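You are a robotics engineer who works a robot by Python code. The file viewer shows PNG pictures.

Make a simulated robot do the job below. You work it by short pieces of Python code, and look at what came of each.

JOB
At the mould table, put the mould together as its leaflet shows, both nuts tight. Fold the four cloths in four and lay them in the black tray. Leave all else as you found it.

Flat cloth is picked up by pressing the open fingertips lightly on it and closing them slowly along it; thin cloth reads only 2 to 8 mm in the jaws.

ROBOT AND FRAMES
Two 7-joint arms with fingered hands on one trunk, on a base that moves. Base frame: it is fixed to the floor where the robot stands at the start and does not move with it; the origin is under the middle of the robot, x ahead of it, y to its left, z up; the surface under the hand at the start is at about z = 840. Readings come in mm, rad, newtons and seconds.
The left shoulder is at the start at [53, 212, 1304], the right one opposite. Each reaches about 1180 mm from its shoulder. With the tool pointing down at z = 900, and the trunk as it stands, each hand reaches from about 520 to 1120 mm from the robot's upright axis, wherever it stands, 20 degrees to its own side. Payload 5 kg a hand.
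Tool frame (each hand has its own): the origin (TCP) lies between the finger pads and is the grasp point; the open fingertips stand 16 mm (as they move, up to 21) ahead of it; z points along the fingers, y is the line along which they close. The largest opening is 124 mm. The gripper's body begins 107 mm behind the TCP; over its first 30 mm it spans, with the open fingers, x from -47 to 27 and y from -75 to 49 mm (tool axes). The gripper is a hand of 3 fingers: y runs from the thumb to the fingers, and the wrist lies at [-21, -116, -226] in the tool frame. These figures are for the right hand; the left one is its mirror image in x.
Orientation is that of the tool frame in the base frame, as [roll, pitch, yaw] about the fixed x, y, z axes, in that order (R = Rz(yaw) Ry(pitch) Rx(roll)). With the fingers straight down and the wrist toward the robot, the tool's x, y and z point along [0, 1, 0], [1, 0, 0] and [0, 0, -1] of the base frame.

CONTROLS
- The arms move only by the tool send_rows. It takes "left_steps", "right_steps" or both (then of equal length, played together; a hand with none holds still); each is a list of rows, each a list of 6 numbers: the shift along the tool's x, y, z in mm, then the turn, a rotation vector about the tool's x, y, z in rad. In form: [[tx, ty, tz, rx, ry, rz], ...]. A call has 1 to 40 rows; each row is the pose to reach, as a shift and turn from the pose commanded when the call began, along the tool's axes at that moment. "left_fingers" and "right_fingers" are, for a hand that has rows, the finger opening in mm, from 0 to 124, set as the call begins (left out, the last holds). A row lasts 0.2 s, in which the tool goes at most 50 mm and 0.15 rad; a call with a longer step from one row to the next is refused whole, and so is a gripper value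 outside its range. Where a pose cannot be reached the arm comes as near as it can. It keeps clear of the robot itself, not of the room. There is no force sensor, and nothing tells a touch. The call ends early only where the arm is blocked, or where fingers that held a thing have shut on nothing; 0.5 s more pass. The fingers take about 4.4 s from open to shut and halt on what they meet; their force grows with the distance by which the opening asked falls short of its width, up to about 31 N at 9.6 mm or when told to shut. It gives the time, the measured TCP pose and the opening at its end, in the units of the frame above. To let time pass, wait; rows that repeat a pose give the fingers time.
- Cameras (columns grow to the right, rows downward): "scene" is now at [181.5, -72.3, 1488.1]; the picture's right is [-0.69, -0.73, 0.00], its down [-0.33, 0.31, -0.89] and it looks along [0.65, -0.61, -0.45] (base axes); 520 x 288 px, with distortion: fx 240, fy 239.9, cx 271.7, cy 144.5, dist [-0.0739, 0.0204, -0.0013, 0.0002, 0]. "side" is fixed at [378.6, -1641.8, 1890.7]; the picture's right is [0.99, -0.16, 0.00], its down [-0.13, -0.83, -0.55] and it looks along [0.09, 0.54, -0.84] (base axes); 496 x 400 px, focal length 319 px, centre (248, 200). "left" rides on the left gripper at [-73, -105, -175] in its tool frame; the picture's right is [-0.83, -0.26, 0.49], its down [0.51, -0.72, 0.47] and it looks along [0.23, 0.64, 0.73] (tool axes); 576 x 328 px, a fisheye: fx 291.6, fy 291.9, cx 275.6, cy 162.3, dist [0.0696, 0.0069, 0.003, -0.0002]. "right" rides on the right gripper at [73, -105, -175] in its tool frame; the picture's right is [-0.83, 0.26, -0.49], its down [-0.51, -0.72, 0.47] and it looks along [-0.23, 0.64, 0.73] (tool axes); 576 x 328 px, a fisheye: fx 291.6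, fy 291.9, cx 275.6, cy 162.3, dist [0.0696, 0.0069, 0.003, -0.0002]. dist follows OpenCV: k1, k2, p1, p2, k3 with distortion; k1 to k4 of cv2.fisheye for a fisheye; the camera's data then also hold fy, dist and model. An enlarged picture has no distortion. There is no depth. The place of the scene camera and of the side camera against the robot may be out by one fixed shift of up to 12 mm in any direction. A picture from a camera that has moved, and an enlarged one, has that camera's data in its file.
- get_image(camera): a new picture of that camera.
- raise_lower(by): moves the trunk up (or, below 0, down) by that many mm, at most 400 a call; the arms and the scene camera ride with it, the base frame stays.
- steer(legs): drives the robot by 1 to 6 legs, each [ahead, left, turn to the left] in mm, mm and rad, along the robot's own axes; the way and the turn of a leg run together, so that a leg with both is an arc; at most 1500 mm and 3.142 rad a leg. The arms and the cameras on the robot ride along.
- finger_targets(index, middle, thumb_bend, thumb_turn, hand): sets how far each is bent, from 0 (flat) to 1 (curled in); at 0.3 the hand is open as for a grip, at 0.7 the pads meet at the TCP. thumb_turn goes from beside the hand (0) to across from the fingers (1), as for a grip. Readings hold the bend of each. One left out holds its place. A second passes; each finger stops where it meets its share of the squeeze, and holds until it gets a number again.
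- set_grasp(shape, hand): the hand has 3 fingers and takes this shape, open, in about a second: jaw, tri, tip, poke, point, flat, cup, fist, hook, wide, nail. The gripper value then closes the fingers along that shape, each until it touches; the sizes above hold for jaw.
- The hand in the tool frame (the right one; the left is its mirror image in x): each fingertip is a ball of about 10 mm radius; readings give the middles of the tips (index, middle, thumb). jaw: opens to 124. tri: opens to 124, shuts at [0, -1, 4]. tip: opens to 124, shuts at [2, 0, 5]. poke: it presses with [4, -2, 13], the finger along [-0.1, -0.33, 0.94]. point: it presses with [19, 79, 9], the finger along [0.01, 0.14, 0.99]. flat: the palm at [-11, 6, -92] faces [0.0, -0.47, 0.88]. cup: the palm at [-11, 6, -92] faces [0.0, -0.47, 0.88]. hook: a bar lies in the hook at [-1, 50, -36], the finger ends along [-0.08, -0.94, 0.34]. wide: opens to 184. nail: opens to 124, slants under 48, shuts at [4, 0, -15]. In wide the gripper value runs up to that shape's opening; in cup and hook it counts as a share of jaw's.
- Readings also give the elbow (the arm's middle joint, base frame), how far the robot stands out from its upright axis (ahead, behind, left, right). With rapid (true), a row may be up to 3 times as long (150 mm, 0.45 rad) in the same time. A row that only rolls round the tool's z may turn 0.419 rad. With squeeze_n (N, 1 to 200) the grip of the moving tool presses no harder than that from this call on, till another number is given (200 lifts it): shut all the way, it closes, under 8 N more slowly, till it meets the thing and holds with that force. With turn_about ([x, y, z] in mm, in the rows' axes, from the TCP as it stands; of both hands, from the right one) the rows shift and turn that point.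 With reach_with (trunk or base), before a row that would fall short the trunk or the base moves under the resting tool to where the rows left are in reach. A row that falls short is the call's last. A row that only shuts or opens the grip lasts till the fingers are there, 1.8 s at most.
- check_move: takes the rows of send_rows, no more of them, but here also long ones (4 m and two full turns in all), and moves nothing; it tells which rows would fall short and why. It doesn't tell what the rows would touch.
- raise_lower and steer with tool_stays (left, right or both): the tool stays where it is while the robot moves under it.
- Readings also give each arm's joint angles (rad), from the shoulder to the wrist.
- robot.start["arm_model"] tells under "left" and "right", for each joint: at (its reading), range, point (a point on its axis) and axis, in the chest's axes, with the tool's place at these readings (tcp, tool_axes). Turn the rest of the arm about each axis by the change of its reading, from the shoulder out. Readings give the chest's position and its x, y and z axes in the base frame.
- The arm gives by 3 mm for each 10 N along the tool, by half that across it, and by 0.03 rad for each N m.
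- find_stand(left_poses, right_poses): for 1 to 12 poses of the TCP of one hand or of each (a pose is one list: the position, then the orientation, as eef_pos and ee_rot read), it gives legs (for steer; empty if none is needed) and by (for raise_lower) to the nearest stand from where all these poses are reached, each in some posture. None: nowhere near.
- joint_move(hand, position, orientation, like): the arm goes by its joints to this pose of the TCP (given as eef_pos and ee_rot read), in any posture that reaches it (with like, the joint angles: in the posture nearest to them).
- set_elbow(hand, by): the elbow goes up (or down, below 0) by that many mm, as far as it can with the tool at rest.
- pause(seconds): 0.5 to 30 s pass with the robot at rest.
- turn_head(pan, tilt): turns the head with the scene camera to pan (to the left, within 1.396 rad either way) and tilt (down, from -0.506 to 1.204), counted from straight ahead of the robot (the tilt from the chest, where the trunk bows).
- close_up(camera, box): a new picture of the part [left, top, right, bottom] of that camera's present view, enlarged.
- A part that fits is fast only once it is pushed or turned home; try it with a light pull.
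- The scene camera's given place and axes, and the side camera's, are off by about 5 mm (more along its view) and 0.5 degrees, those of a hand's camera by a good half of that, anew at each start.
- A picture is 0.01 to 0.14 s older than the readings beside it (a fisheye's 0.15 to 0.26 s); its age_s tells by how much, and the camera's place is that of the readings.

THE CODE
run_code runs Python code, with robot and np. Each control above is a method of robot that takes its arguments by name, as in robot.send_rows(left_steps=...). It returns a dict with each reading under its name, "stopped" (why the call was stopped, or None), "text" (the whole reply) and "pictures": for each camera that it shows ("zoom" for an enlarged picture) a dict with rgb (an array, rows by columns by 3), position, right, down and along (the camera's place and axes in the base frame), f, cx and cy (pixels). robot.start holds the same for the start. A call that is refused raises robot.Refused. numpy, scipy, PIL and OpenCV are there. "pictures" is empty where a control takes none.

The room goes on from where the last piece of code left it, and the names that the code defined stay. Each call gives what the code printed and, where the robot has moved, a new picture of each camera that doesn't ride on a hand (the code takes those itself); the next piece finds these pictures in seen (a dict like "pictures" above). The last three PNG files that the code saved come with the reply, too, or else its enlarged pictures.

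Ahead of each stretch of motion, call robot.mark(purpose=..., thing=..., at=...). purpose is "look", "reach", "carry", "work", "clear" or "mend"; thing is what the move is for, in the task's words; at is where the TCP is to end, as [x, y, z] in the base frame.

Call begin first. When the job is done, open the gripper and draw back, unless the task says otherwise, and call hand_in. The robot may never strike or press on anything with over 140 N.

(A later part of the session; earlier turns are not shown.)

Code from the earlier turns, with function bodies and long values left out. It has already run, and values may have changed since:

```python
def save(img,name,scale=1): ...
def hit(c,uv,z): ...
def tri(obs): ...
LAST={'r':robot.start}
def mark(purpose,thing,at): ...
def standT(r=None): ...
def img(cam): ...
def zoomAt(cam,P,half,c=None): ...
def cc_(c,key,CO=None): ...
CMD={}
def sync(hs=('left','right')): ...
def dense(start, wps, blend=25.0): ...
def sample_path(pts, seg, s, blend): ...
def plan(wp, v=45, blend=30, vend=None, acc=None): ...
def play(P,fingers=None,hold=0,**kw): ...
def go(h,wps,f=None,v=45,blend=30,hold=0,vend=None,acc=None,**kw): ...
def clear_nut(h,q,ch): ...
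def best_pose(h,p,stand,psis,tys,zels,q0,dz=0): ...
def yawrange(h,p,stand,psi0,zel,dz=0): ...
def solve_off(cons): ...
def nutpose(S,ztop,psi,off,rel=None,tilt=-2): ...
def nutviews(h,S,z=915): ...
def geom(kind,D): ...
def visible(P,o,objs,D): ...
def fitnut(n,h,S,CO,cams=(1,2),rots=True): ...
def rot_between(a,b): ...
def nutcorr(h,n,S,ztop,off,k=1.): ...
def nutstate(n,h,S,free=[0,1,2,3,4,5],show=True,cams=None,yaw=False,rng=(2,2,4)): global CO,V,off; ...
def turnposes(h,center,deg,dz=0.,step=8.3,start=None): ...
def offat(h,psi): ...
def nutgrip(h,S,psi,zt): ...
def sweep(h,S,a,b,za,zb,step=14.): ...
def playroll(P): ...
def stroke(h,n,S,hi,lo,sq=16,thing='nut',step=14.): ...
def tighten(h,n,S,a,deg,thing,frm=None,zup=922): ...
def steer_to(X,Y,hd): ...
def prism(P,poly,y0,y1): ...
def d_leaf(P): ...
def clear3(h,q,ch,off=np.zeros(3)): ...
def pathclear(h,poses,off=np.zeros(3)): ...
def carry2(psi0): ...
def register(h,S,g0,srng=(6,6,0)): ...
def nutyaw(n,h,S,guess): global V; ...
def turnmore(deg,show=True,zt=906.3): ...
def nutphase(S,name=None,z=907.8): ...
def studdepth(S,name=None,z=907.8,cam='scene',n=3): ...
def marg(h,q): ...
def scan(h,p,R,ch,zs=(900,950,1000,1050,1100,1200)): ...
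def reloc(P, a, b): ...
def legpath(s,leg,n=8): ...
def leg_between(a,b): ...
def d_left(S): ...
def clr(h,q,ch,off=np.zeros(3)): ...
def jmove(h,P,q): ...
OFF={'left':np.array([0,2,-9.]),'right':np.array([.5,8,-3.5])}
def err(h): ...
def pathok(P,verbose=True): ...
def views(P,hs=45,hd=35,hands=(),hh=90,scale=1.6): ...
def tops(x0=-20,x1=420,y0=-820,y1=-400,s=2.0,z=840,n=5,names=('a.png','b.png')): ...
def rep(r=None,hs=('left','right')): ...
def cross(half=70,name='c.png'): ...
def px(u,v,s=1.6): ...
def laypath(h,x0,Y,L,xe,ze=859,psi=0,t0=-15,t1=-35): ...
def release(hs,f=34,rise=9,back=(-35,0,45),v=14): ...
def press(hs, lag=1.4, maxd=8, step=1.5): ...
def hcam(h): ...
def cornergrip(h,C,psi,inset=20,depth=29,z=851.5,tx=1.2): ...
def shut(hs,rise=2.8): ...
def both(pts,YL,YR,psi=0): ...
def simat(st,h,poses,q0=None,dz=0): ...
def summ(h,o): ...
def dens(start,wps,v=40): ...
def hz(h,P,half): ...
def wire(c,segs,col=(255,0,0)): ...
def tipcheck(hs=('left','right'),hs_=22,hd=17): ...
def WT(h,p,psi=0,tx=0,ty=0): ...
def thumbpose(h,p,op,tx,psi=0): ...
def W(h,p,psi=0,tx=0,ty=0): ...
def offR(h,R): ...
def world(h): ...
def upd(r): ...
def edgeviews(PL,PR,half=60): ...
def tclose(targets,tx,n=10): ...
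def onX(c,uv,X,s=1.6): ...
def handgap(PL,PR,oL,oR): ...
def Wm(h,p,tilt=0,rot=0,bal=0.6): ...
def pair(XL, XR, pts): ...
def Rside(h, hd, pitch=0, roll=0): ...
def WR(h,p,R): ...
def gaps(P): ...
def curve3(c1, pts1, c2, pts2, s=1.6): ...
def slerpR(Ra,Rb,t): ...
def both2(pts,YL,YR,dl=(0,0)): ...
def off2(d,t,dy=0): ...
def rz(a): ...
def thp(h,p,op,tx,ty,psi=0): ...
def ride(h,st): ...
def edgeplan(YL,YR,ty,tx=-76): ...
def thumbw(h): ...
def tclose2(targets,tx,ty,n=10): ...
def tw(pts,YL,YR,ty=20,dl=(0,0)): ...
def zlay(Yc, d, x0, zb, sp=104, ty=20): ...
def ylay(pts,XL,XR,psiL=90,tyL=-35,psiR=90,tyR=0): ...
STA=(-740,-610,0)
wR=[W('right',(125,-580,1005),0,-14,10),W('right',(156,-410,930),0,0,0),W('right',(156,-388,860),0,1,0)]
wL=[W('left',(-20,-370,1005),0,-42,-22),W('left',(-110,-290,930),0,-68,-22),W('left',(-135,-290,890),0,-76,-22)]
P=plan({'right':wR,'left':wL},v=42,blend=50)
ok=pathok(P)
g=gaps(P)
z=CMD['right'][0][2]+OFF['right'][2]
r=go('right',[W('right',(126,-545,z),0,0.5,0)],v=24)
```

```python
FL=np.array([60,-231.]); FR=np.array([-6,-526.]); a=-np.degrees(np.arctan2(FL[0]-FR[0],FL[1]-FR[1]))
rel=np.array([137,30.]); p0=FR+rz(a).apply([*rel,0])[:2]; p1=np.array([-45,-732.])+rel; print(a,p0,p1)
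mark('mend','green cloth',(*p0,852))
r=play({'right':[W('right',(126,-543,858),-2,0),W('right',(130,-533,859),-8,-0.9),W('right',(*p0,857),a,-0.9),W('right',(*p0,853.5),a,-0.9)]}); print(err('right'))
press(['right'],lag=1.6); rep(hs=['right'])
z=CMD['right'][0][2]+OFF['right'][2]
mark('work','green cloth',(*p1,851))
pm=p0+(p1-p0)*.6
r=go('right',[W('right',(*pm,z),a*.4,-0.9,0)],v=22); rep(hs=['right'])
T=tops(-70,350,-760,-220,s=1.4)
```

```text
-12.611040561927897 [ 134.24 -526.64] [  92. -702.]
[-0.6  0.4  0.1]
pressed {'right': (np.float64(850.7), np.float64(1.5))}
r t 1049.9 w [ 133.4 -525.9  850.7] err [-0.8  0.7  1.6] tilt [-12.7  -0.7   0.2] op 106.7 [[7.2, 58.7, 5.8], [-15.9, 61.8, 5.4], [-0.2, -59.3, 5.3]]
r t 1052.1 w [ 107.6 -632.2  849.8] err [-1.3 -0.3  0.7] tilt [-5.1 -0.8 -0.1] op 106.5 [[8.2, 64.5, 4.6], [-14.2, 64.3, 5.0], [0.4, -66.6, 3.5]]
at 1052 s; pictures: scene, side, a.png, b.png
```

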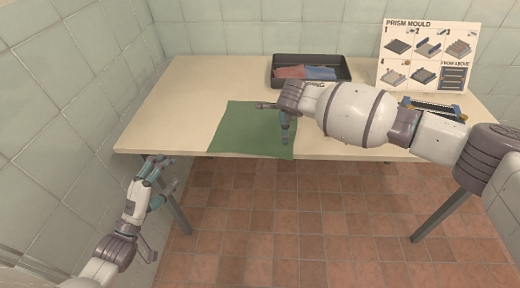

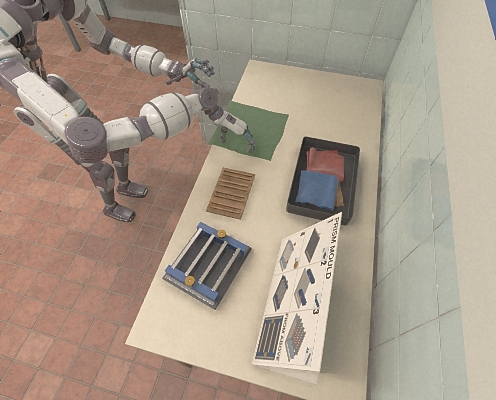

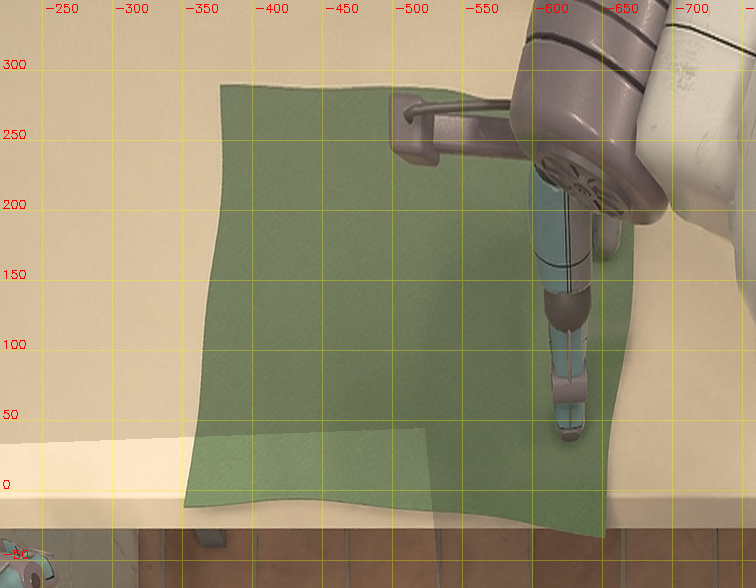

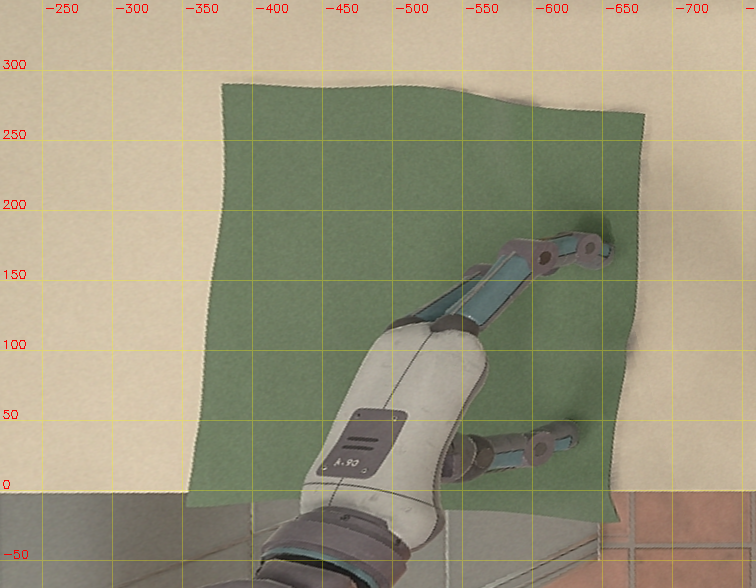

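```python
r=go('right',[W('right',(98,-668,z-0.6),-3,-0.9,0),W('right',(88,-700,z-0.8),-0.7,-0.9,0)],v=20); rep(hs=['right'])
T=tops(-70,350,-800,-380,s=1.6,names=(None,'b.png'))
va=cc_(zoomAt('scene',np.array((-10,-580,820.)),62,cc_(img('scene'),'scene')),'scene'); save(va['rgb'],'a.png',1.6)
vl=hz('left',(-10,-500,820),110); save(vl['rgb'],'c.png',1.3)
```

```text
r t 1054.0 w [  87.8 -700.   849.5] err [-0.2 -0.   1.2] tilt [-0.9 -0.7  0.1] op 108.1 [[8.2, 64.5, 4.6], [-14.2, 64.3, 5.0], [-0.3, -65.1, 4.0]]
at 1054 s; pictures: scene, side, b.png, a.png, c.png
```

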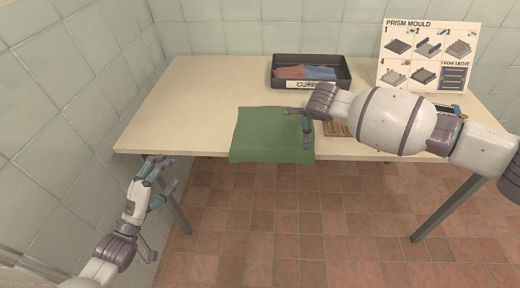

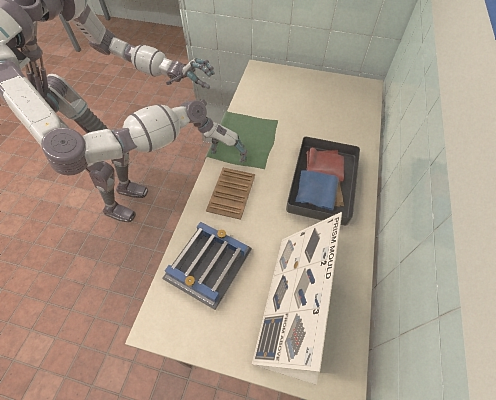

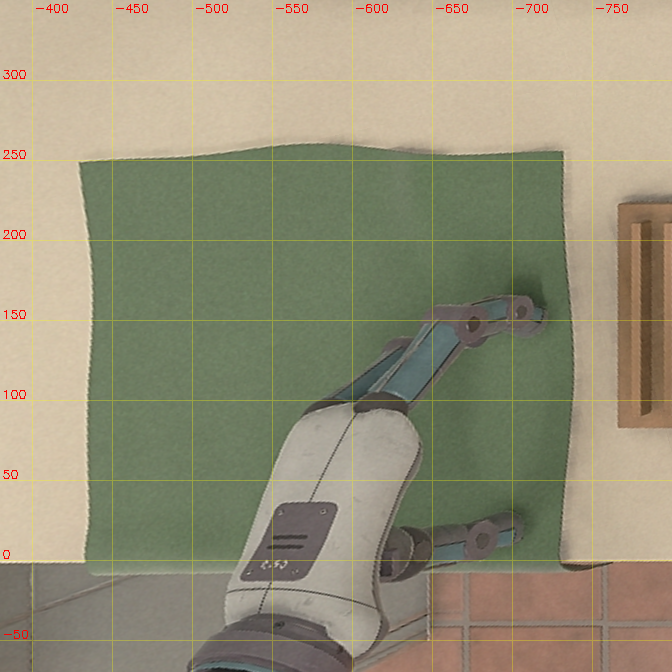

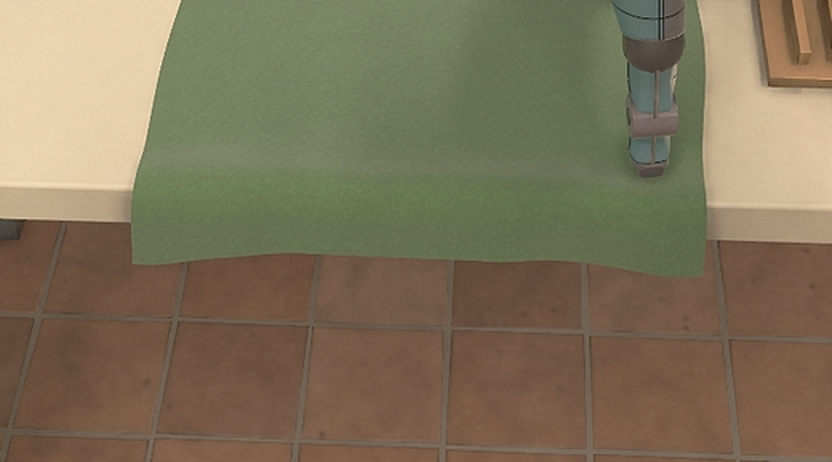

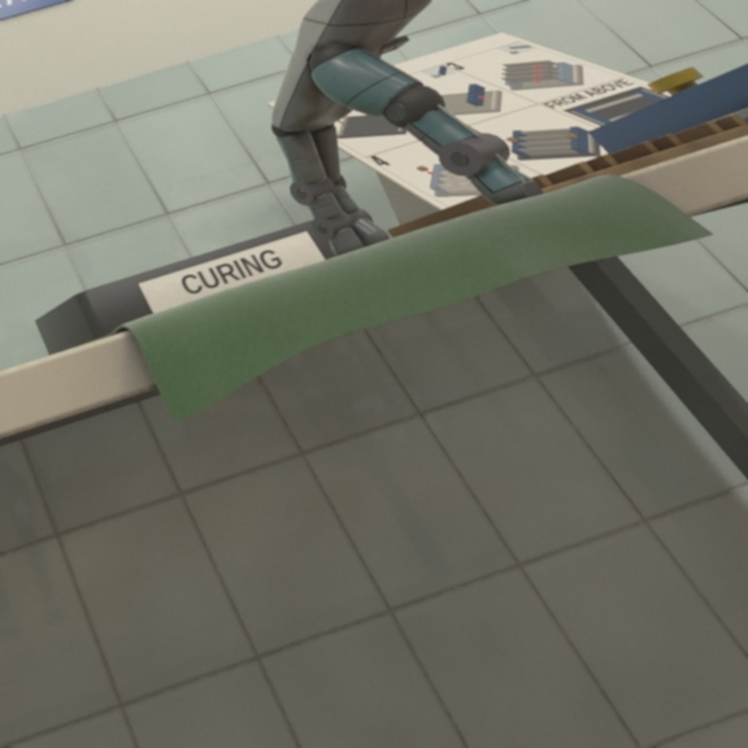

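```python
cL=tri([(va,px(133,263)),(vl,px(178,421,1.3))]); cR=tri([(va,px(703,276)),(vl,px(713,234,1.3))]); print(cL,cR)
YL=cL[0][1]-19; YR=cR[0][1]+22; print(YL,YR)
TYL=-22; TYR=0
wR=[W('right',(86,-700,880),0,-2),W('right',(30,YR,940),0,-30,TYR),W('right',(-75,YR,915),0,-66,TYR),thp('right',(-92,YR,810),56,-76,TYR),thp('right',(-62,YR,778),56,-76,TYR)]
wL=[W('left',(-134,-300,885),0,-76,TYL),W('left',(-125,-350,865),0,-76,TYL),W('left',(-110,-410,840),0,-76,TYL),thp('left',(-88,YL+6,785),56,-76,TYL),thp('left',(-62,YL,775),56,-76,TYL)]
P=plan({'right':wR,'left':wL},v=40,blend=35)
ok=pathok(P); g=gaps(P); print(ok,min(g))
if ok:
    mark('reach','green cloth',(-55,YR,815))
    r=play({h:v[:2] for h,v in P.items()}); r=play({h:v[2:] for h,v in P.items()},{'right':56},hold=1); rep()
    print(thumbw('left').round(1),thumbw('right').round(1))
    va,vb=views((-25,-580,810),62,40,scale=1.6)
    v1=hz('left',(-15,YR,805),45); v2=hz('right',(-15,YL,805),45); save(np.hstack([v2['rgb'],v1['rgb']]),'c.png',1.2)
```

```text
(array([ -15.86, -427.75,  793.64]), array([0.91, 0.91])) (array([ -14.48, -730.73,  795.21]), array([0.02, 0.02]))
-446.74968055249934 -708.7300698905296
right 15 rows {'leaf': 385, 'back': 578, 'left': 684, 'table': 38} err 0.0 marg 0.43 elb [ -437. -1090.   994.] q [ 1.06  0.67 -1.68  1.67 -1.34 -1.52  2.14]
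left 15 rows {'leaf': 733, 'back': 792, 'left': 204, 'table': 999} err 0.0 marg 0.67 elb [-703. -258.  844.] q [ 0.25  0.31 -0.21  1.62  0.09  0.56  0.31]
True 145
l t 1058.6 w [ -56.4 -445.8  814.1] err [-0.6 -0.3  0.5] tilt [-21.3 -77.   -1.2] op 55.0 [[-8.5, 36.6, 5.0], [14.4, 38.2, 5.2], [-0.3, -39.7, 3.4]]
r t 1058.6 w [ -57.  -709.3  817.1] err [-1.1 -0.5  0.4] tilt [  0.2 -76.    0.1] op 56.1 [[7.9, 37.0, 4.7], [-15.1, 36.6, 5.3], [-0.4, -39.2, 4.2]]
[ -63.1 -447.5  774.9] [ -62.4 -709.5  778. ]
at 1059 s; pictures: scene, side, a.png, b.png, c.png
```

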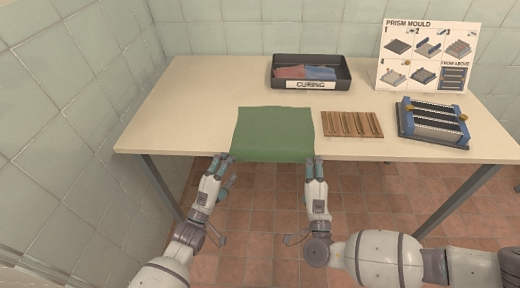

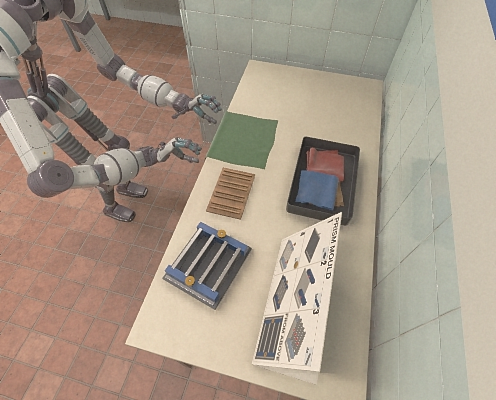

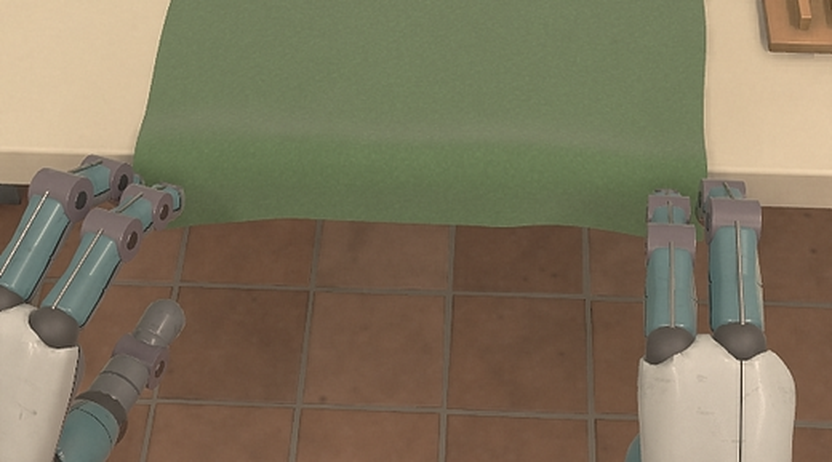

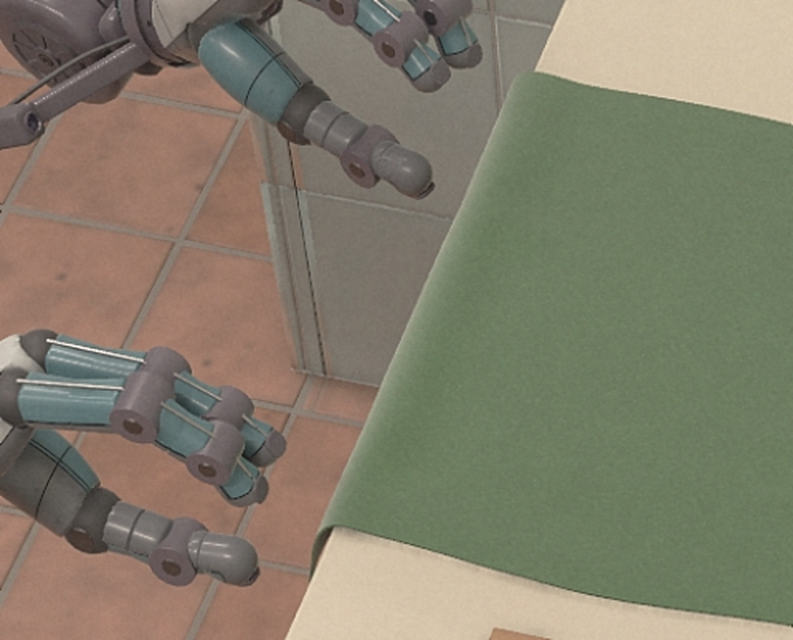

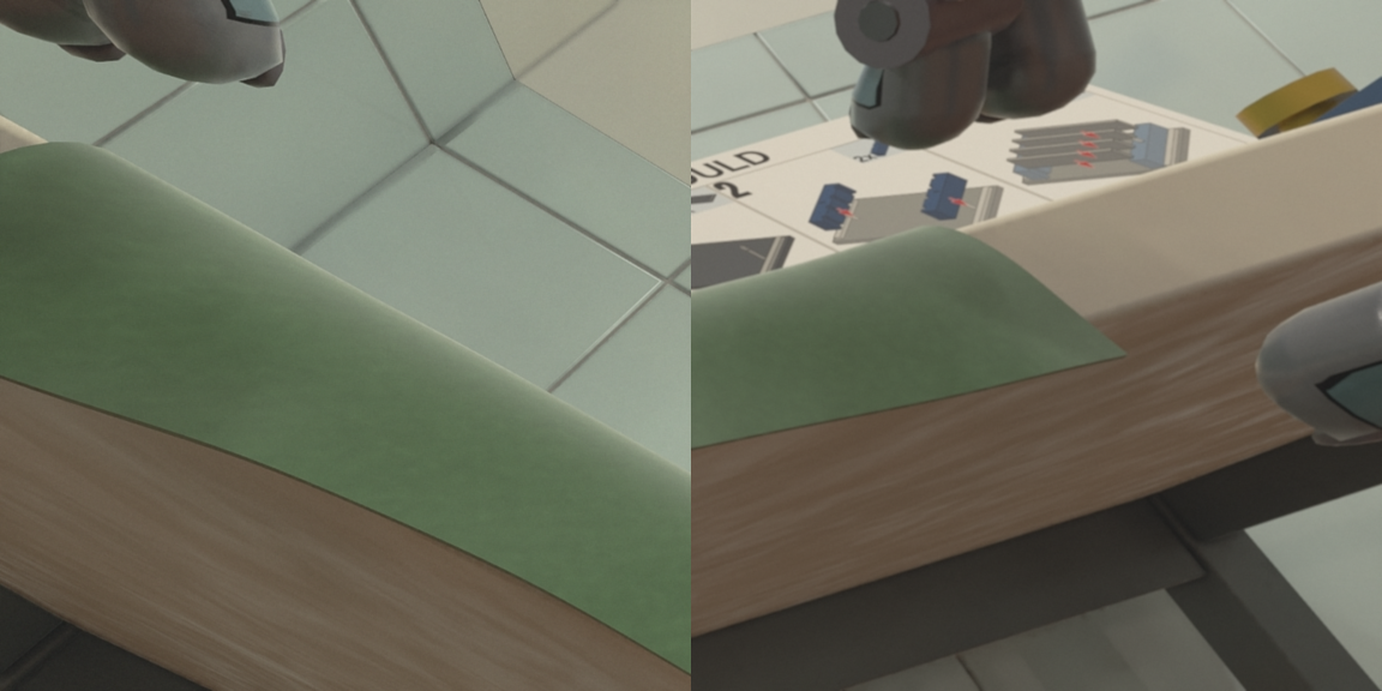

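```python
print(onX(v1,(1127-691,355),-14.5,1.2))
YL=-446; YR=-707
def scoop(TL,TR,op,tyL,tyR):
    P={'left':[thp('left',p,op,-76,tyL) for p in TL],'right':[thp('right',p,op,-76,tyR) for p in TR]}
    return {h:[((CMD[h][0]+P[h][0][0])/2,P[h][0][1])]+P[h][:2]+[P[h][1]]+P[h][2:] for h in P}
pth=[(-28,779),(-3,780),(-6,791),(-15,801),(-25,814),(-29,826)]
P=scoop([(x,YL,z) for x,z in pth],[(x,YR,z) for x,z in pth],62,TYL,TYR)
mark('reach','green cloth',(-22,YR,865))
r=play(P,{'left':62,'right':62}); rep(); print(thumbw('left').round(1),thumbw('right').round(1))
va,vb=views((-25,-580,825),62,40,scale=1.6)
v1=hz('left',(-30,YR,830),40); v2=hz('right',(-30,YL,830),40); save(np.hstack([v2['rgb'],v1['rgb']]),'c.png',1.2)
```

```text
[ -14. -732.  796.]
l t 1060.7 w [ -22.9 -445.1  867.2] err [-0.9 -0.4 -0.3] tilt [-21.3 -76.9  -1.3] op 60.8 [[-9.0, 40.6, 5.1], [14.9, 40.1, 5.2], [-0.3, -42.1, 4.5]]
r t 1060.7 w [ -22.8 -706.6  868.1] err [-0.6  0.4  0.5] tilt [  0.1 -75.8   0. ] op 60.3 [[7.9, 40.2, 4.8], [-15.6, 40.0, 5.0], [-0.1, -41.7, 4.2]]
[ -29.4 -447.2  825.4] [ -29.  -706.6  826.6]
at 1061 s; pictures: scene, side, a.png, b.png, c.png
```

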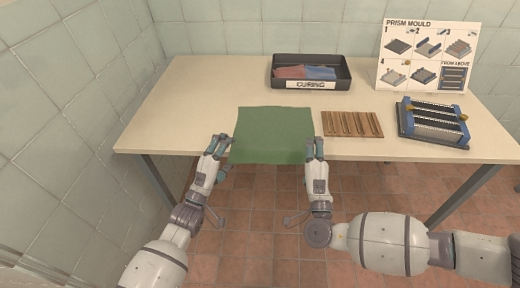

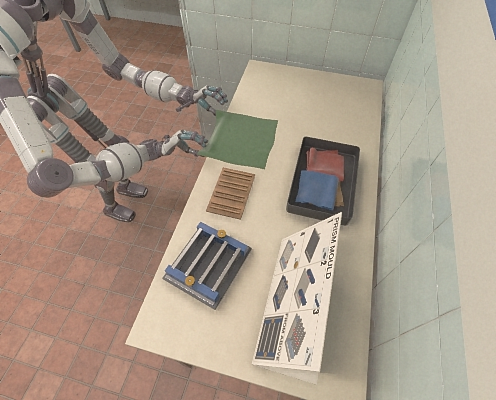

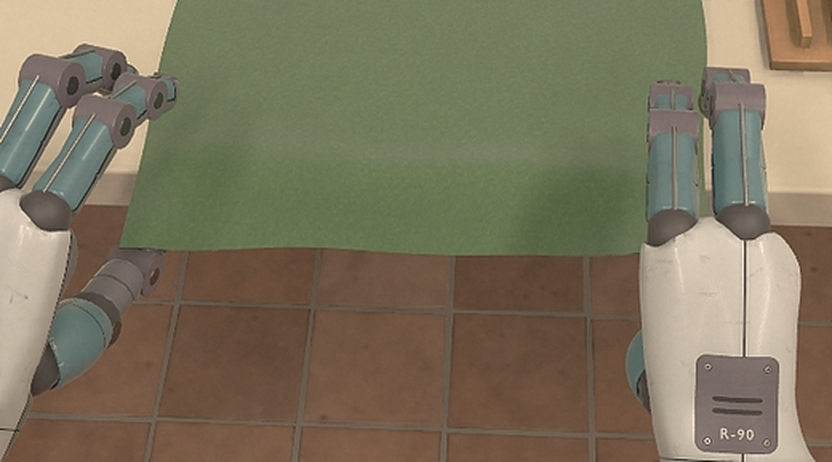

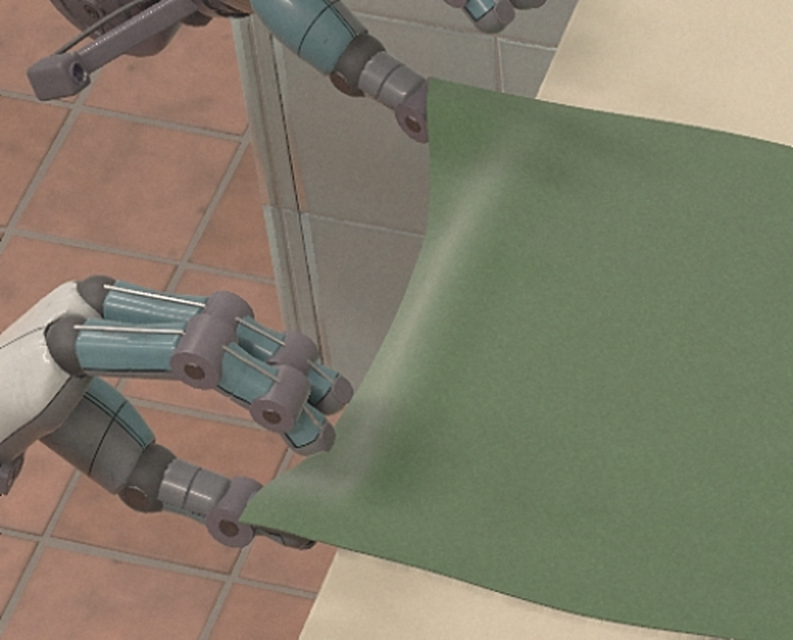

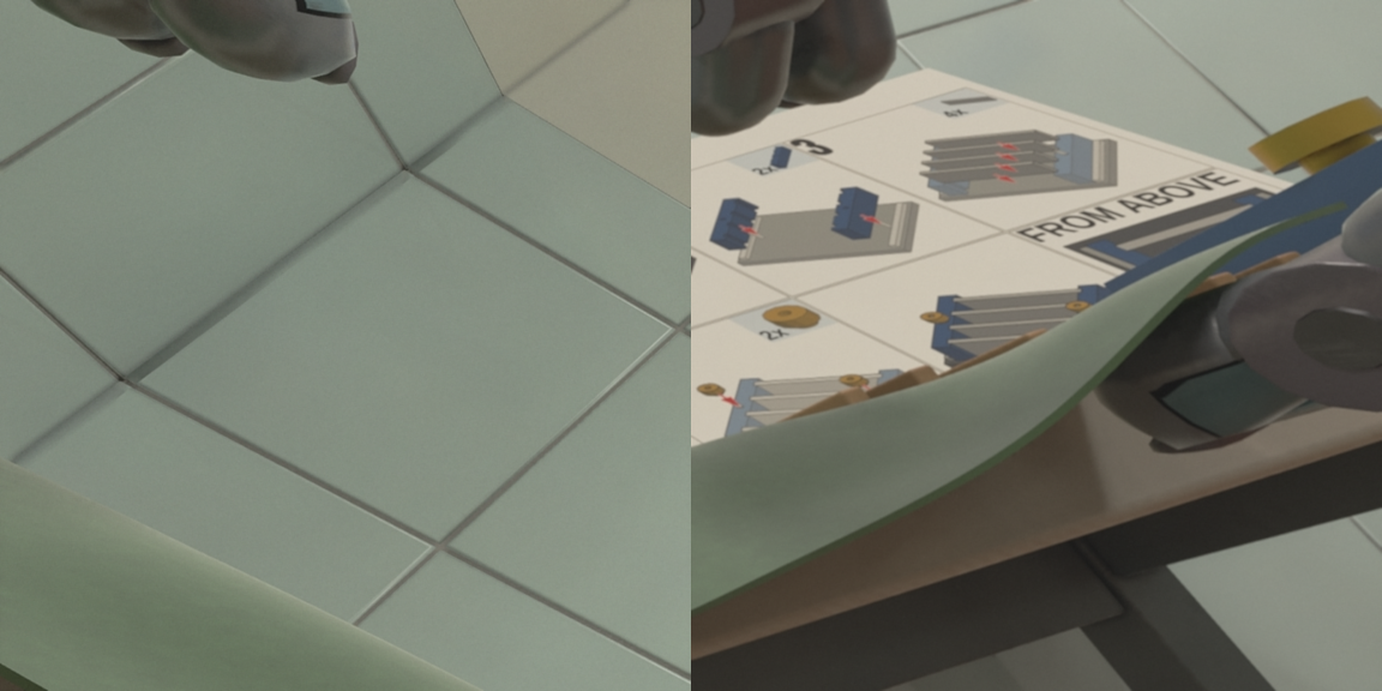

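```python
print(np.round(hit(vb,px(430,79),838)),np.round(hit(vb,px(240,521),838)),np.round(hit(va,px(119,247),838)))
def tclose3(targets,tx,tys,n=10):
    P={}
    for h,p in targets.items():
        g=thp(h,p,-6,tx,tys[h]); p0=CMD[h][0]; P[h]=[(p0+(g[0]-p0)*(i+1)/n,g[1]) for i in range(n)]
    r=play(P,{h:0 for h in targets}); rep(hs=list(targets))
    r=play({h:[CMD[h]] for h in targets}); rep(hs=list(targets)); return r
mark('reach','green cloth',(-37,YR,842))
r=tclose3({'left':(-36,YL-1,834),'right':(-35,YR,834)},-76,{'left':TYL,'right':TYR})
va,vb=views((-25,-580,835),62,40,scale=1.6)
```

```text
[ -55. -434.  838.] [ -48. -725.  838.] [ -53. -433.  838.]
l t 1063.1 w [ -37.9 -445.4  842.4] err [-0.7  0.3 -0.1] tilt [-21.4 -77.   -1.2] op 0.0 [[-9.0, 5.4, 5.3], [15.7, 6.6, 5.3], [-0.1, -12.9, 3.5]]
r t 1063.1 w [ -36.3 -707.3  842.8] err [ 0.1 -0.3  0.2] tilt [  0.1 -75.9   0. ] op 0.0 [[9.1, 6.1, 5.5], [-15.4, 6.0, 4.4], [0.3, -11.3, 4.6]]
l t 1064.1 w [ -37.8 -445.5  842.5] err [-0.6  0.2 -0. ] tilt [-21.3 -76.9  -1.2] op 0.0 [[-8.9, 3.7, 4.5], [17.7, -0.5, 3.2], [2.4, -8.8, 3.9]]
r t 1064.1 w [ -36.2 -707.2  843.1] err [ 0.2 -0.2  0.5] tilt [  0.2 -75.9   0. ] op 0.0 [[9.1, 2.9, 5.4], [-16.1, 3.5, 3.5], [-2.5, -8.0, 3.5]]
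at 1064 s; pictures: scene, side, a.png, b.png
```

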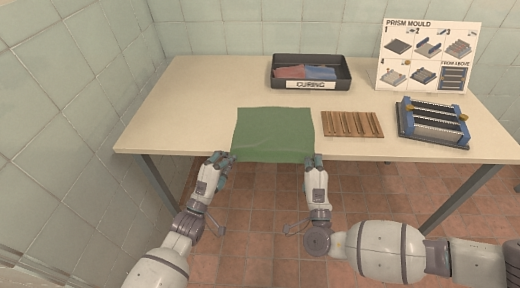

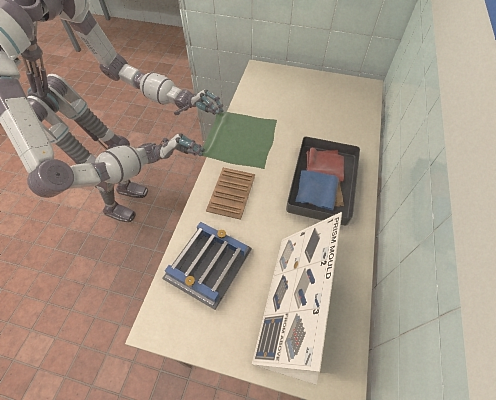

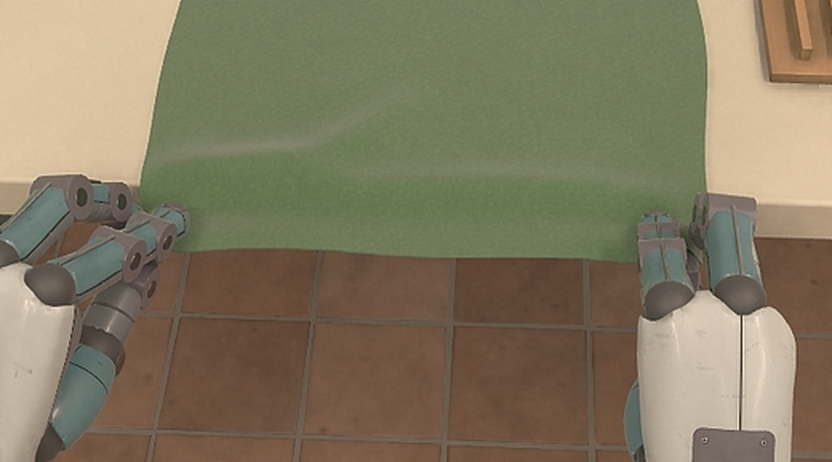

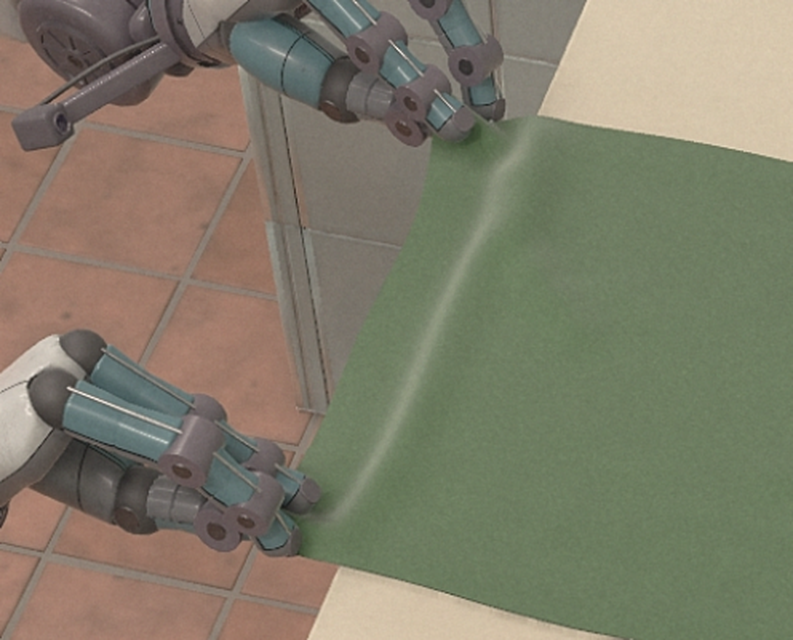

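```python
def xfer(Pz,stA,stB):
    Rz=rz(stB[2]-stA[2]).as_matrix(); p,R=Pz
    return (Rz@(p-[stA[0],stA[1],0])+[stB[0],stB[1],0],Rz@R)
print(LAST['r']['left_joint angles'],LAST['r']['right_joint angles'])
Y0=-640; XL=-26; XR=XL+257; PSL=84
def laypts(Y0): return [(Y0-45,1185,-10),(Y0-25,1130,2),(Y0+32,1102,6),(Y0+105,1052,5),(Y0+176,975,1),(Y0+145,973,-4),(Y0+86,954,-12),(Y0+45,909,-22),(Y0+32,872,-29)]
lift={'left':[W('left',(x,-448,z),0,t,TYL) for x,z,t in [(-25,885,-62),(30,990,-38),(95,1100,-22)]],'right':[W('right',(x,-705,z),0,t,TYR) for x,z,t in [(-25,885,-62),(30,990,-38),(95,1100,-22)]]}
for STO in [(-490,-1180,55),(-520,-1220,52),(-440,-1270,60)]:
    wl=ylay(laypts(Y0),XL,XR,PSL,TYL,90,TYR); print(STO)
    for h in lift:
        g=xfer(wl[h][0],STO,standT()); o=simat(standT(),h,dens(CMD[h],lift[h]+[g])); summ(h,o); print('    at',g[0].round())
        summ(h,simat(STO,h,dens(wl[h][0],wl[h][1:]),o[-1][0]))
```

```text
[0.278, 0.319, -0.208, 1.66, 0.096, 0.489, 0.321] [1.093, 0.679, -1.66, 1.705, -1.306, -1.482, 2.122]
(-490, -1180, 55)
  left err 62.5 marg 0.01 joint 6 row 16 / 19 {'leaf': 636, 'back': 596, 'left': 192, 'table': 111} elb [-326. -476.  991.] q [ 1.15 -0.11 -0.63  2.09 -0.26 -2.    1.06]
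    at [ -69. -710. 1192.]
  left err 41.7 marg 0.01 joint 6 row 0 / 15 {'leaf': 486, 'back': 742, 'left': 480, 'table': 999} elb [-524. -973.  838.] q [ 0.49 -0.1  -0.52  1.86 -0.78 -1.06  1.08]
  right err 0.0 marg 0.44 joint 4 row 5 / 17 {'leaf': 429, 'back': 590, 'left': 690, 'table': 111} elb [ -427. -1227.  1296.] q [ 1.86  1.08 -1.3   1.64  1.6  -0.97 -0.06]
    at [  72. -925. 1188.]
  right err 0.0 marg 0.87 joint 6 row 3 / 15 {'leaf': 184, 'back': 422, 'left': 482, 'table': 25} elb [  160. -1247.  1123.] q [ 1.28  0.92 -1.21  1.42  1.77 -0.24 -0.59]
(-520, -1220, 52)
  left err 31.9 marg 0.01 joint 6 row 15 / 17 {'leaf': 622, 'back': 596, 'left': 192, 'table': 114} elb [-297. -416. 1017.] q [ 1.23  0.01 -0.63  2.01 -0.12 -2.    1.18]
    at [ -15. -675. 1192.]
  left err 28.5 marg 0.01 joint 6 row 0 / 15 {'leaf': 486, 'back': 744, 'left': 480, 'table': 999} elb [-569. -861.  869.] q [ 0.73  0.15 -0.71  1.77 -0.63 -1.24  1.36]
  right err 0.0 marg 0.44 joint 4 row 5 / 17 {'leaf': 392, 'back': 539, 'left': 690, 'table': 111} elb [ -362. -1178.  1296.] q [ 1.88  0.9  -1.3   1.45  1.62 -0.98 -0.15]
    at [ 137. -881. 1188.]
  right err 0.0 marg 0.39 joint 4 row 8 / 15 {'leaf': 196, 'back': 422, 'left': 482, 'table': 25} elb [  108. -1238.  1095.] q [ 1.3   0.73 -1.11  1.21  1.85 -0.37 -0.79]
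(-440, -1270, 60)
  left err 4.3 marg 0.01 joint 6 row 17 / 18 {'leaf': 626, 'back': 595, 'left': 192, 'table': 110} elb [-296. -391. 1018.] q [ 1.23  0.06 -0.64  2.05  0.02 -2.    1.16]
    at [ -27. -680. 1192.]
  left err 3.3 marg 0.01 joint 6 row 0 / 15 {'leaf': 486, 'back': 749, 'left': 480, 'table': 999} elb [-562. -903.  875.] q [ 0.74  0.21 -0.74  1.8  -0.52 -1.15  1.32]
  right err 0.0 marg 0.44 joint 4 row 5 / 16 {'leaf': 414, 'back': 579, 'left': 690, 'table': 115} elb [ -405. -1213.  1296.] q [ 1.87  1.02 -1.3   1.63  1.48 -0.97  0.09]
    at [  94. -906. 1188.]
  right err 0.0 marg 0.74 joint 4 row 8 / 15 {'leaf': 168, 'back': 414, 'left': 482, 'table': 25} elb [  216. -1250.  1140.] q [ 1.39  0.88 -1.35  1.4   1.29 -0.16 -0.02]
at 1064 s; pictures: none, as the robot has not moved
```

```python
def laypts(Y0): return [(Y0-45,1172,-22),(Y0-25,1130,-16),(Y0+32,1102,-10),(Y0+105,1052,-7),(Y0+176,975,-7),(Y0+145,973,-9),(Y0+86,954,-14),(Y0+45,909,-22),(Y0+32,872,-29)]
for STO in [(-470,-1240,58),(-440,-1270,62),(-400,-1300,66)]:
  for PSL,tyl in ((84,-28),(76,-24)):
    wl=ylay(laypts(Y0),XL,XR,PSL,tyl,90,TYR); print(STO,PSL,tyl)
    for h in lift:
        if h=='right' and PSL!=84: continue
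        g=xfer(wl[h][0],STO,standT()); o=simat(standT(),h,dens(CMD[h],lift[h]+[g])); summ(h,o); print('    at',g[0].round())
        o2=simat(STO,h,dens(wl[h][0],wl[h][1:]),o[-1][0]); summ(h,o2); print('    q6',np.round([x[0][5] for x in o2],2))
```

```text
(-470, -1240, 58) 84 -28
  left err 0.0 marg 0.2 joint 6 row 17 / 18 {'leaf': 627, 'back': 596, 'left': 192, 'table': 112} elb [-343. -402.  964.] q [ 1.08  0.04 -0.7   2.14 -0.25 -1.8   1.12]
    at [ -35. -697. 1178.]
  left err 0.0 marg 0.21 joint 6 row 0 / 15 {'leaf': 504, 'back': 757, 'left': 486, 'table': 999} elb [-577. -908.  858.] q [ 0.66  0.16 -0.68  1.82 -0.56 -1.05  1.33]
    q6 [-1.79 -1.77 -1.73 -1.68 -1.62 -1.56 -1.48 -1.4  -1.34 -1.33 -1.32 -1.27 -1.19 -1.1  -1.05]
  right err 0.0 marg 0.44 joint 4 row 5 / 16 {'leaf': 414, 'back': 588, 'left': 690, 'table': 116} elb [ -448. -1239.  1286.] q [ 1.82  1.12 -1.35  1.7   1.53 -0.67  0.01]
    at [  94. -918. 1175.]
  right err 0.0 marg 0.84 joint 4 row 0 / 15 {'leaf': 178, 'back': 422, 'left': 489, 'table': 25} elb [  187. -1247.  1140.] q [ 1.39  0.89 -1.34  1.37  1.68 -0.17 -0.43]
    q6 [-0.69 -0.73 -0.78 -0.82 -0.82 -0.82 -0.8  -0.77 -0.74 -0.68 -0.6  -0.49 -0.35 -0.22 -0.17]
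(-470, -1240, 58) 76 -24
  left err 0.0 marg 0.22 joint 6 row 17 / 18 {'leaf': 621, 'back': 596, 'left': 192, 'table': 112} elb [-334. -382.  974.] q [ 1.11  0.08 -0.68  2.14 -0.12 -1.78  1.05]
    at [ -35. -697. 1178.]
  left err 0.0 marg 0.23 joint 6 row 0 / 15 {'leaf': 516, 'back': 748, 'left': 484, 'table': 999} elb [-587. -895.  863.] q [ 0.68  0.19 -0.67  1.83 -0.44 -1.01  1.19]
    q6 [-1.77 -1.75 -1.72 -1.67 -1.61 -1.55 -1.48 -1.4  -1.34 -1.33 -1.31 -1.26 -1.16 -1.06 -1.01]
(-440, -1270, 62) 84 -28
  left err 0.0 marg 0.25 joint 6 row 17 / 18 {'leaf': 617, 'back': 596, 'left': 192, 'table': 113} elb [-343. -397.  964.] q [ 1.09  0.05 -0.68  2.13 -0.18 -1.75  1.1 ]
    at [ -30. -705. 1178.]
  left err 0.0 marg 0.26 joint 6 row 0 / 15 {'leaf': 504, 'back': 757, 'left': 486, 'table': 999} elb [-565. -944.  860.] q [ 0.67  0.15 -0.66  1.8  -0.5  -0.99  1.27]
    q6 [-1.74 -1.72 -1.68 -1.64 -1.58 -1.51 -1.44 -1.36 -1.3  -1.29 -1.28 -1.23 -1.13 -1.04 -0.99]
  right err 0.0 marg 0.44 joint 4 row 5 / 17 {'leaf': 418, 'back': 590, 'left': 690, 'table': 112} elb [ -465. -1249.  1286.] q [ 1.81  1.17 -1.34  1.74  1.43 -0.67  0.14]
    at [  84. -935. 1175.]
  right err 0.0 marg 0.79 joint 4 row 0 / 15 {'leaf': 168, 'back': 412, 'left': 489, 'table': 25} elb [  223. -1247.  1153.] q [ 1.41  0.93 -1.4   1.42  1.2  -0.13  0.11]
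    q6 [-0.69 -0.74 -0.79 -0.82 -0.82 -0.82 -0.8  -0.77 -0.74 -0.68 -0.59 -0.48 -0.33 -0.2  -0.13]
(-440, -1270, 62) 76 -24
  left err 0.0 marg 0.28 joint 6 row 17 / 18 {'leaf': 611, 'back': 595, 'left': 192, 'table': 113} elb [-333. -378.  975.] q [ 1.12  0.09 -0.67  2.13 -0.05 -1.73  1.03]
    at [ -30. -705. 1178.]
  left err 0.0 marg 0.29 joint 6 row 0 / 15 {'leaf': 516, 'back': 748, 'left': 484, 'table': 999} elb [-575. -931.  864.] q [ 0.69  0.19 -0.65  1.81 -0.37 -0.95  1.12]
    q6 [-1.72 -1.7  -1.67 -1.63 -1.57 -1.51 -1.43 -1.35 -1.29 -1.28 -1.27 -1.21 -1.11 -1.01 -0.95]
(-400, -1300, 66) 84 -28
  left err 0.0 marg 0.3 joint 6 row 17 / 18 {'leaf': 612, 'back': 595, 'left': 192, 'table': 112} elb [-343. -386.  964.] q [ 1.08  0.07 -0.66  2.13 -0.1  -1.71  1.07]
    at [ -27. -706. 1178.]
  left err 0.0 marg 0.31 joint 6 row 0 / 15 {'leaf': 504, 'back': 757, 'left': 486, 'table': 999} elb [-548. -982.  860.] q [ 0.67  0.16 -0.64  1.79 -0.43 -0.92  1.19]
    q6 [-1.7  -1.67 -1.64 -1.6  -1.54 -1.47 -1.4  -1.32 -1.26 -1.25 -1.23 -1.18 -1.08 -0.98 -0.92]
  right err 0.0 marg 0.44 joint 4 row 5 / 17 {'leaf': 426, 'back': 593, 'left': 690, 'table': 113} elb [ -480. -1256.  1286.] q [ 1.8   1.2  -1.33  1.81  1.31 -0.69  0.29]
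    at [  70. -943. 1175.]
  right err 0.0 marg 0.73 joint 4 row 0 / 15 {'leaf': 152, 'back': 379, 'left': 489, 'table': 25} elb [  258. -1254.  1134.] q [ 1.3   0.95 -1.26  1.48  0.78 -0.2   0.48]
    q6 [-0.71 -0.75 -0.8  -0.83 -0.83 -0.83 -0.8  -0.77 -0.73 -0.67 -0.6  -0.49 -0.35 -0.24 -0.2 ]
(-400, -1300, 66) 76 -24
  left err 0.0 marg 0.33 joint 6 row 17 / 18 {'leaf': 606, 'back': 595, 'left': 192, 'table': 112} elb [-333. -367.  975.] q [ 1.11  0.11 -0.65  2.13  0.02 -1.68  0.99]
    at [ -27. -706. 1178.]
  left err 0.0 marg 0.33 joint 6 row 0 / 15 {'leaf': 516, 'back': 748, 'left': 484, 'table': 999} elb [-559. -968.  866.] q [ 0.69  0.19 -0.63  1.79 -0.29 -0.89  1.04]
    q6 [-1.67 -1.66 -1.63 -1.59 -1.53 -1.47 -1.39 -1.31 -1.25 -1.24 -1.23 -1.17 -1.07 -0.95 -0.89]
at 1064 s; pictures: none, as the robot has not moved
```

```python
STO=(-470,-1240,58); PSL=84; tyl=-26
def laypts(Y0): return [(Y0-45,1178,-22),(Y0-25,1130,-16),(Y0+32,1102,-10),(Y0+105,1052,-7),(Y0+176,975,-7),(Y0+145,973,-9),(Y0+86,954,-14),(Y0+45,909,-22),(Y0+32,872,-27)]
wl=ylay(laypts(Y0),XL,XR,PSL,tyl,90,TYR)
g={h:xfer(wl[h][0],STO,standT()) for h in wl}
def pairpose(c,ang_,tx,tyl,dpsi=0,sp=257):
    u=rz(ang_).apply([0,sp/2,0]); c=np.array(c,float)
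    return {'left':W('left',c+u,ang_+dpsi,tx,tyl),'right':W('right',c-u,ang_,tx,TYR)}
m1=pairpose((95,-590,1115),2,-24,TYL); m2=pairpose((80,-690,1170),17,-22,-24,-3)
wp={h:lift[h][:2]+[m1[h],m2[h],g[h]] for h in lift}
D={h:dense(CMD[h],w) for h,w in wp.items()}; seg=np.max([D[h][1] for h in D],0)
s=[];x=0
while x<seg.sum()-1:
    v=np.interp(x,[0,20,150,240,seg.sum()-90,seg.sum()],[12,22,24,38,36,9]); x=min(seg.sum(),x+v); s.append(x)
P={h:sample_path(D[h][0],seg,np.array(s),45) for h in D}
sp=[np.linalg.norm(a[0]+offR('left',a[1])-b[0]-offR('right',b[1])) for a,b in zip(P['left'],P['right'])]; print(np.round(sp))
ok=pathok(P); print(ok,min(gaps(P)))
if ok and max(sp)<263:
    mark('carry','green cloth',g['right'][0])
    r=play(P); rep(); print(r['left_joint angles'],r['right_joint angles'])
```

```text
[261. 260. 259. 258. 257. 257. 257. 257. 257. 257. 257. 257. 257. 256. 255. 255. 255. 254. 253. 252. 251. 251. 251.]
left 23 rows {'leaf': 629, 'back': 606, 'left': 209, 'table': 109} err 0.0 marg 0.17 elb [-337. -406.  974.] q [ 1.12  0.03 -0.7   2.11 -0.25 -1.84  1.11]
right 23 rows {'leaf': 417, 'back': 570, 'left': 690, 'table': 112} err 0.0 marg 0.45 elb [ -449. -1236.  1287.] q [ 1.84  1.12 -1.35  1.68  1.54 -0.68 -0.  ]
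True 138
l t 1069.5 w [ -35.8 -694.9 1178.6] err [-0.5  0.1  0.6] tilt [ 25.6 -22.2 -26.3] op 0.0 [[-8.9, 3.7, 4.5], [14.2, -1.5, 4.3], [0.5, -8.0, 3.4]]
r t 1069.5 w [  95.2 -909.7 1178.9] err [0.1 0.2 0.8] tilt [ 31.6 -22.2  -0.1] op 0.0 [[9.5, 1.5, 5.3], [-15.8, 5.3, 5.6], [-3.9, -7.0, 3.6]]
[1.232, 0.155, -0.819, 2.119, -0.112, -1.866, 1.29] [1.826, 1.117, -1.337, 1.684, 1.534, -0.677, 0.005]
at 1070 s; pictures: scene, side
```

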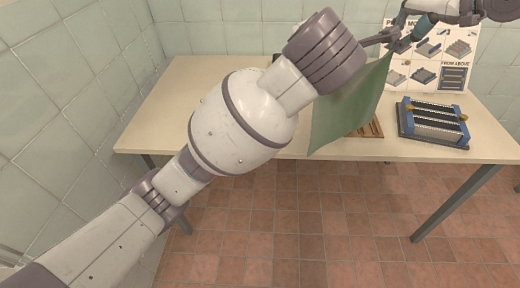

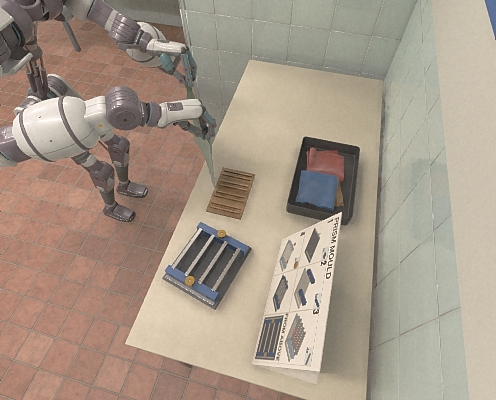

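```python
print(steer_to(*STO))
offR0=offR; HB=0.
def offR(h,R):
    Rb=rz(HB).as_matrix(); return Rb@offR0(h,Rb.T@R)
mark('carry','green cloth',ride('right',STO)[0])
r=robot.steer(legs=[steer_to(*STO)]); HB=58.; upd(r); sync(); print(r['stopped'],np.round(standT(),1)); rep()
print(W('right',(0,0,0),90,-22)[0].round(1),OFF)
va,vb=views((100,-685,1030),95,55,scale=1.6)
```

```text
[-71.69419713885091, -712.2211079112889, 1.0173647481268755]
None [ -455.3 -1239.1    60.3]
l t 1077.1 w [ -32.4 -670.5 1178.7] err [0. 0. 0.] tilt [ 85.8 -22.2 -26.2] op 0.0 [[-8.9, 3.7, 4.5], [14.6, -0.9, 3.3], [0.5, -8.0, 3.4]]
r t 1077.1 w [ 220.  -663.1 1178.4] err [0. 0. 0.] tilt [ 91.9 -22.2  -0.1] op 0.0 [[9.1, 0.7, 3.9], [-16.0, 7.1, 4.1], [-4.2, -6.5, 2.8]]
[-0.7 -8.   2.6] {'left': array([-1.9 ,  0.74, -5.9 ]), 'right': array([-6.42,  4.83, -2.54])}
at 1078 s; pictures: scene, side, a.png, b.png
```

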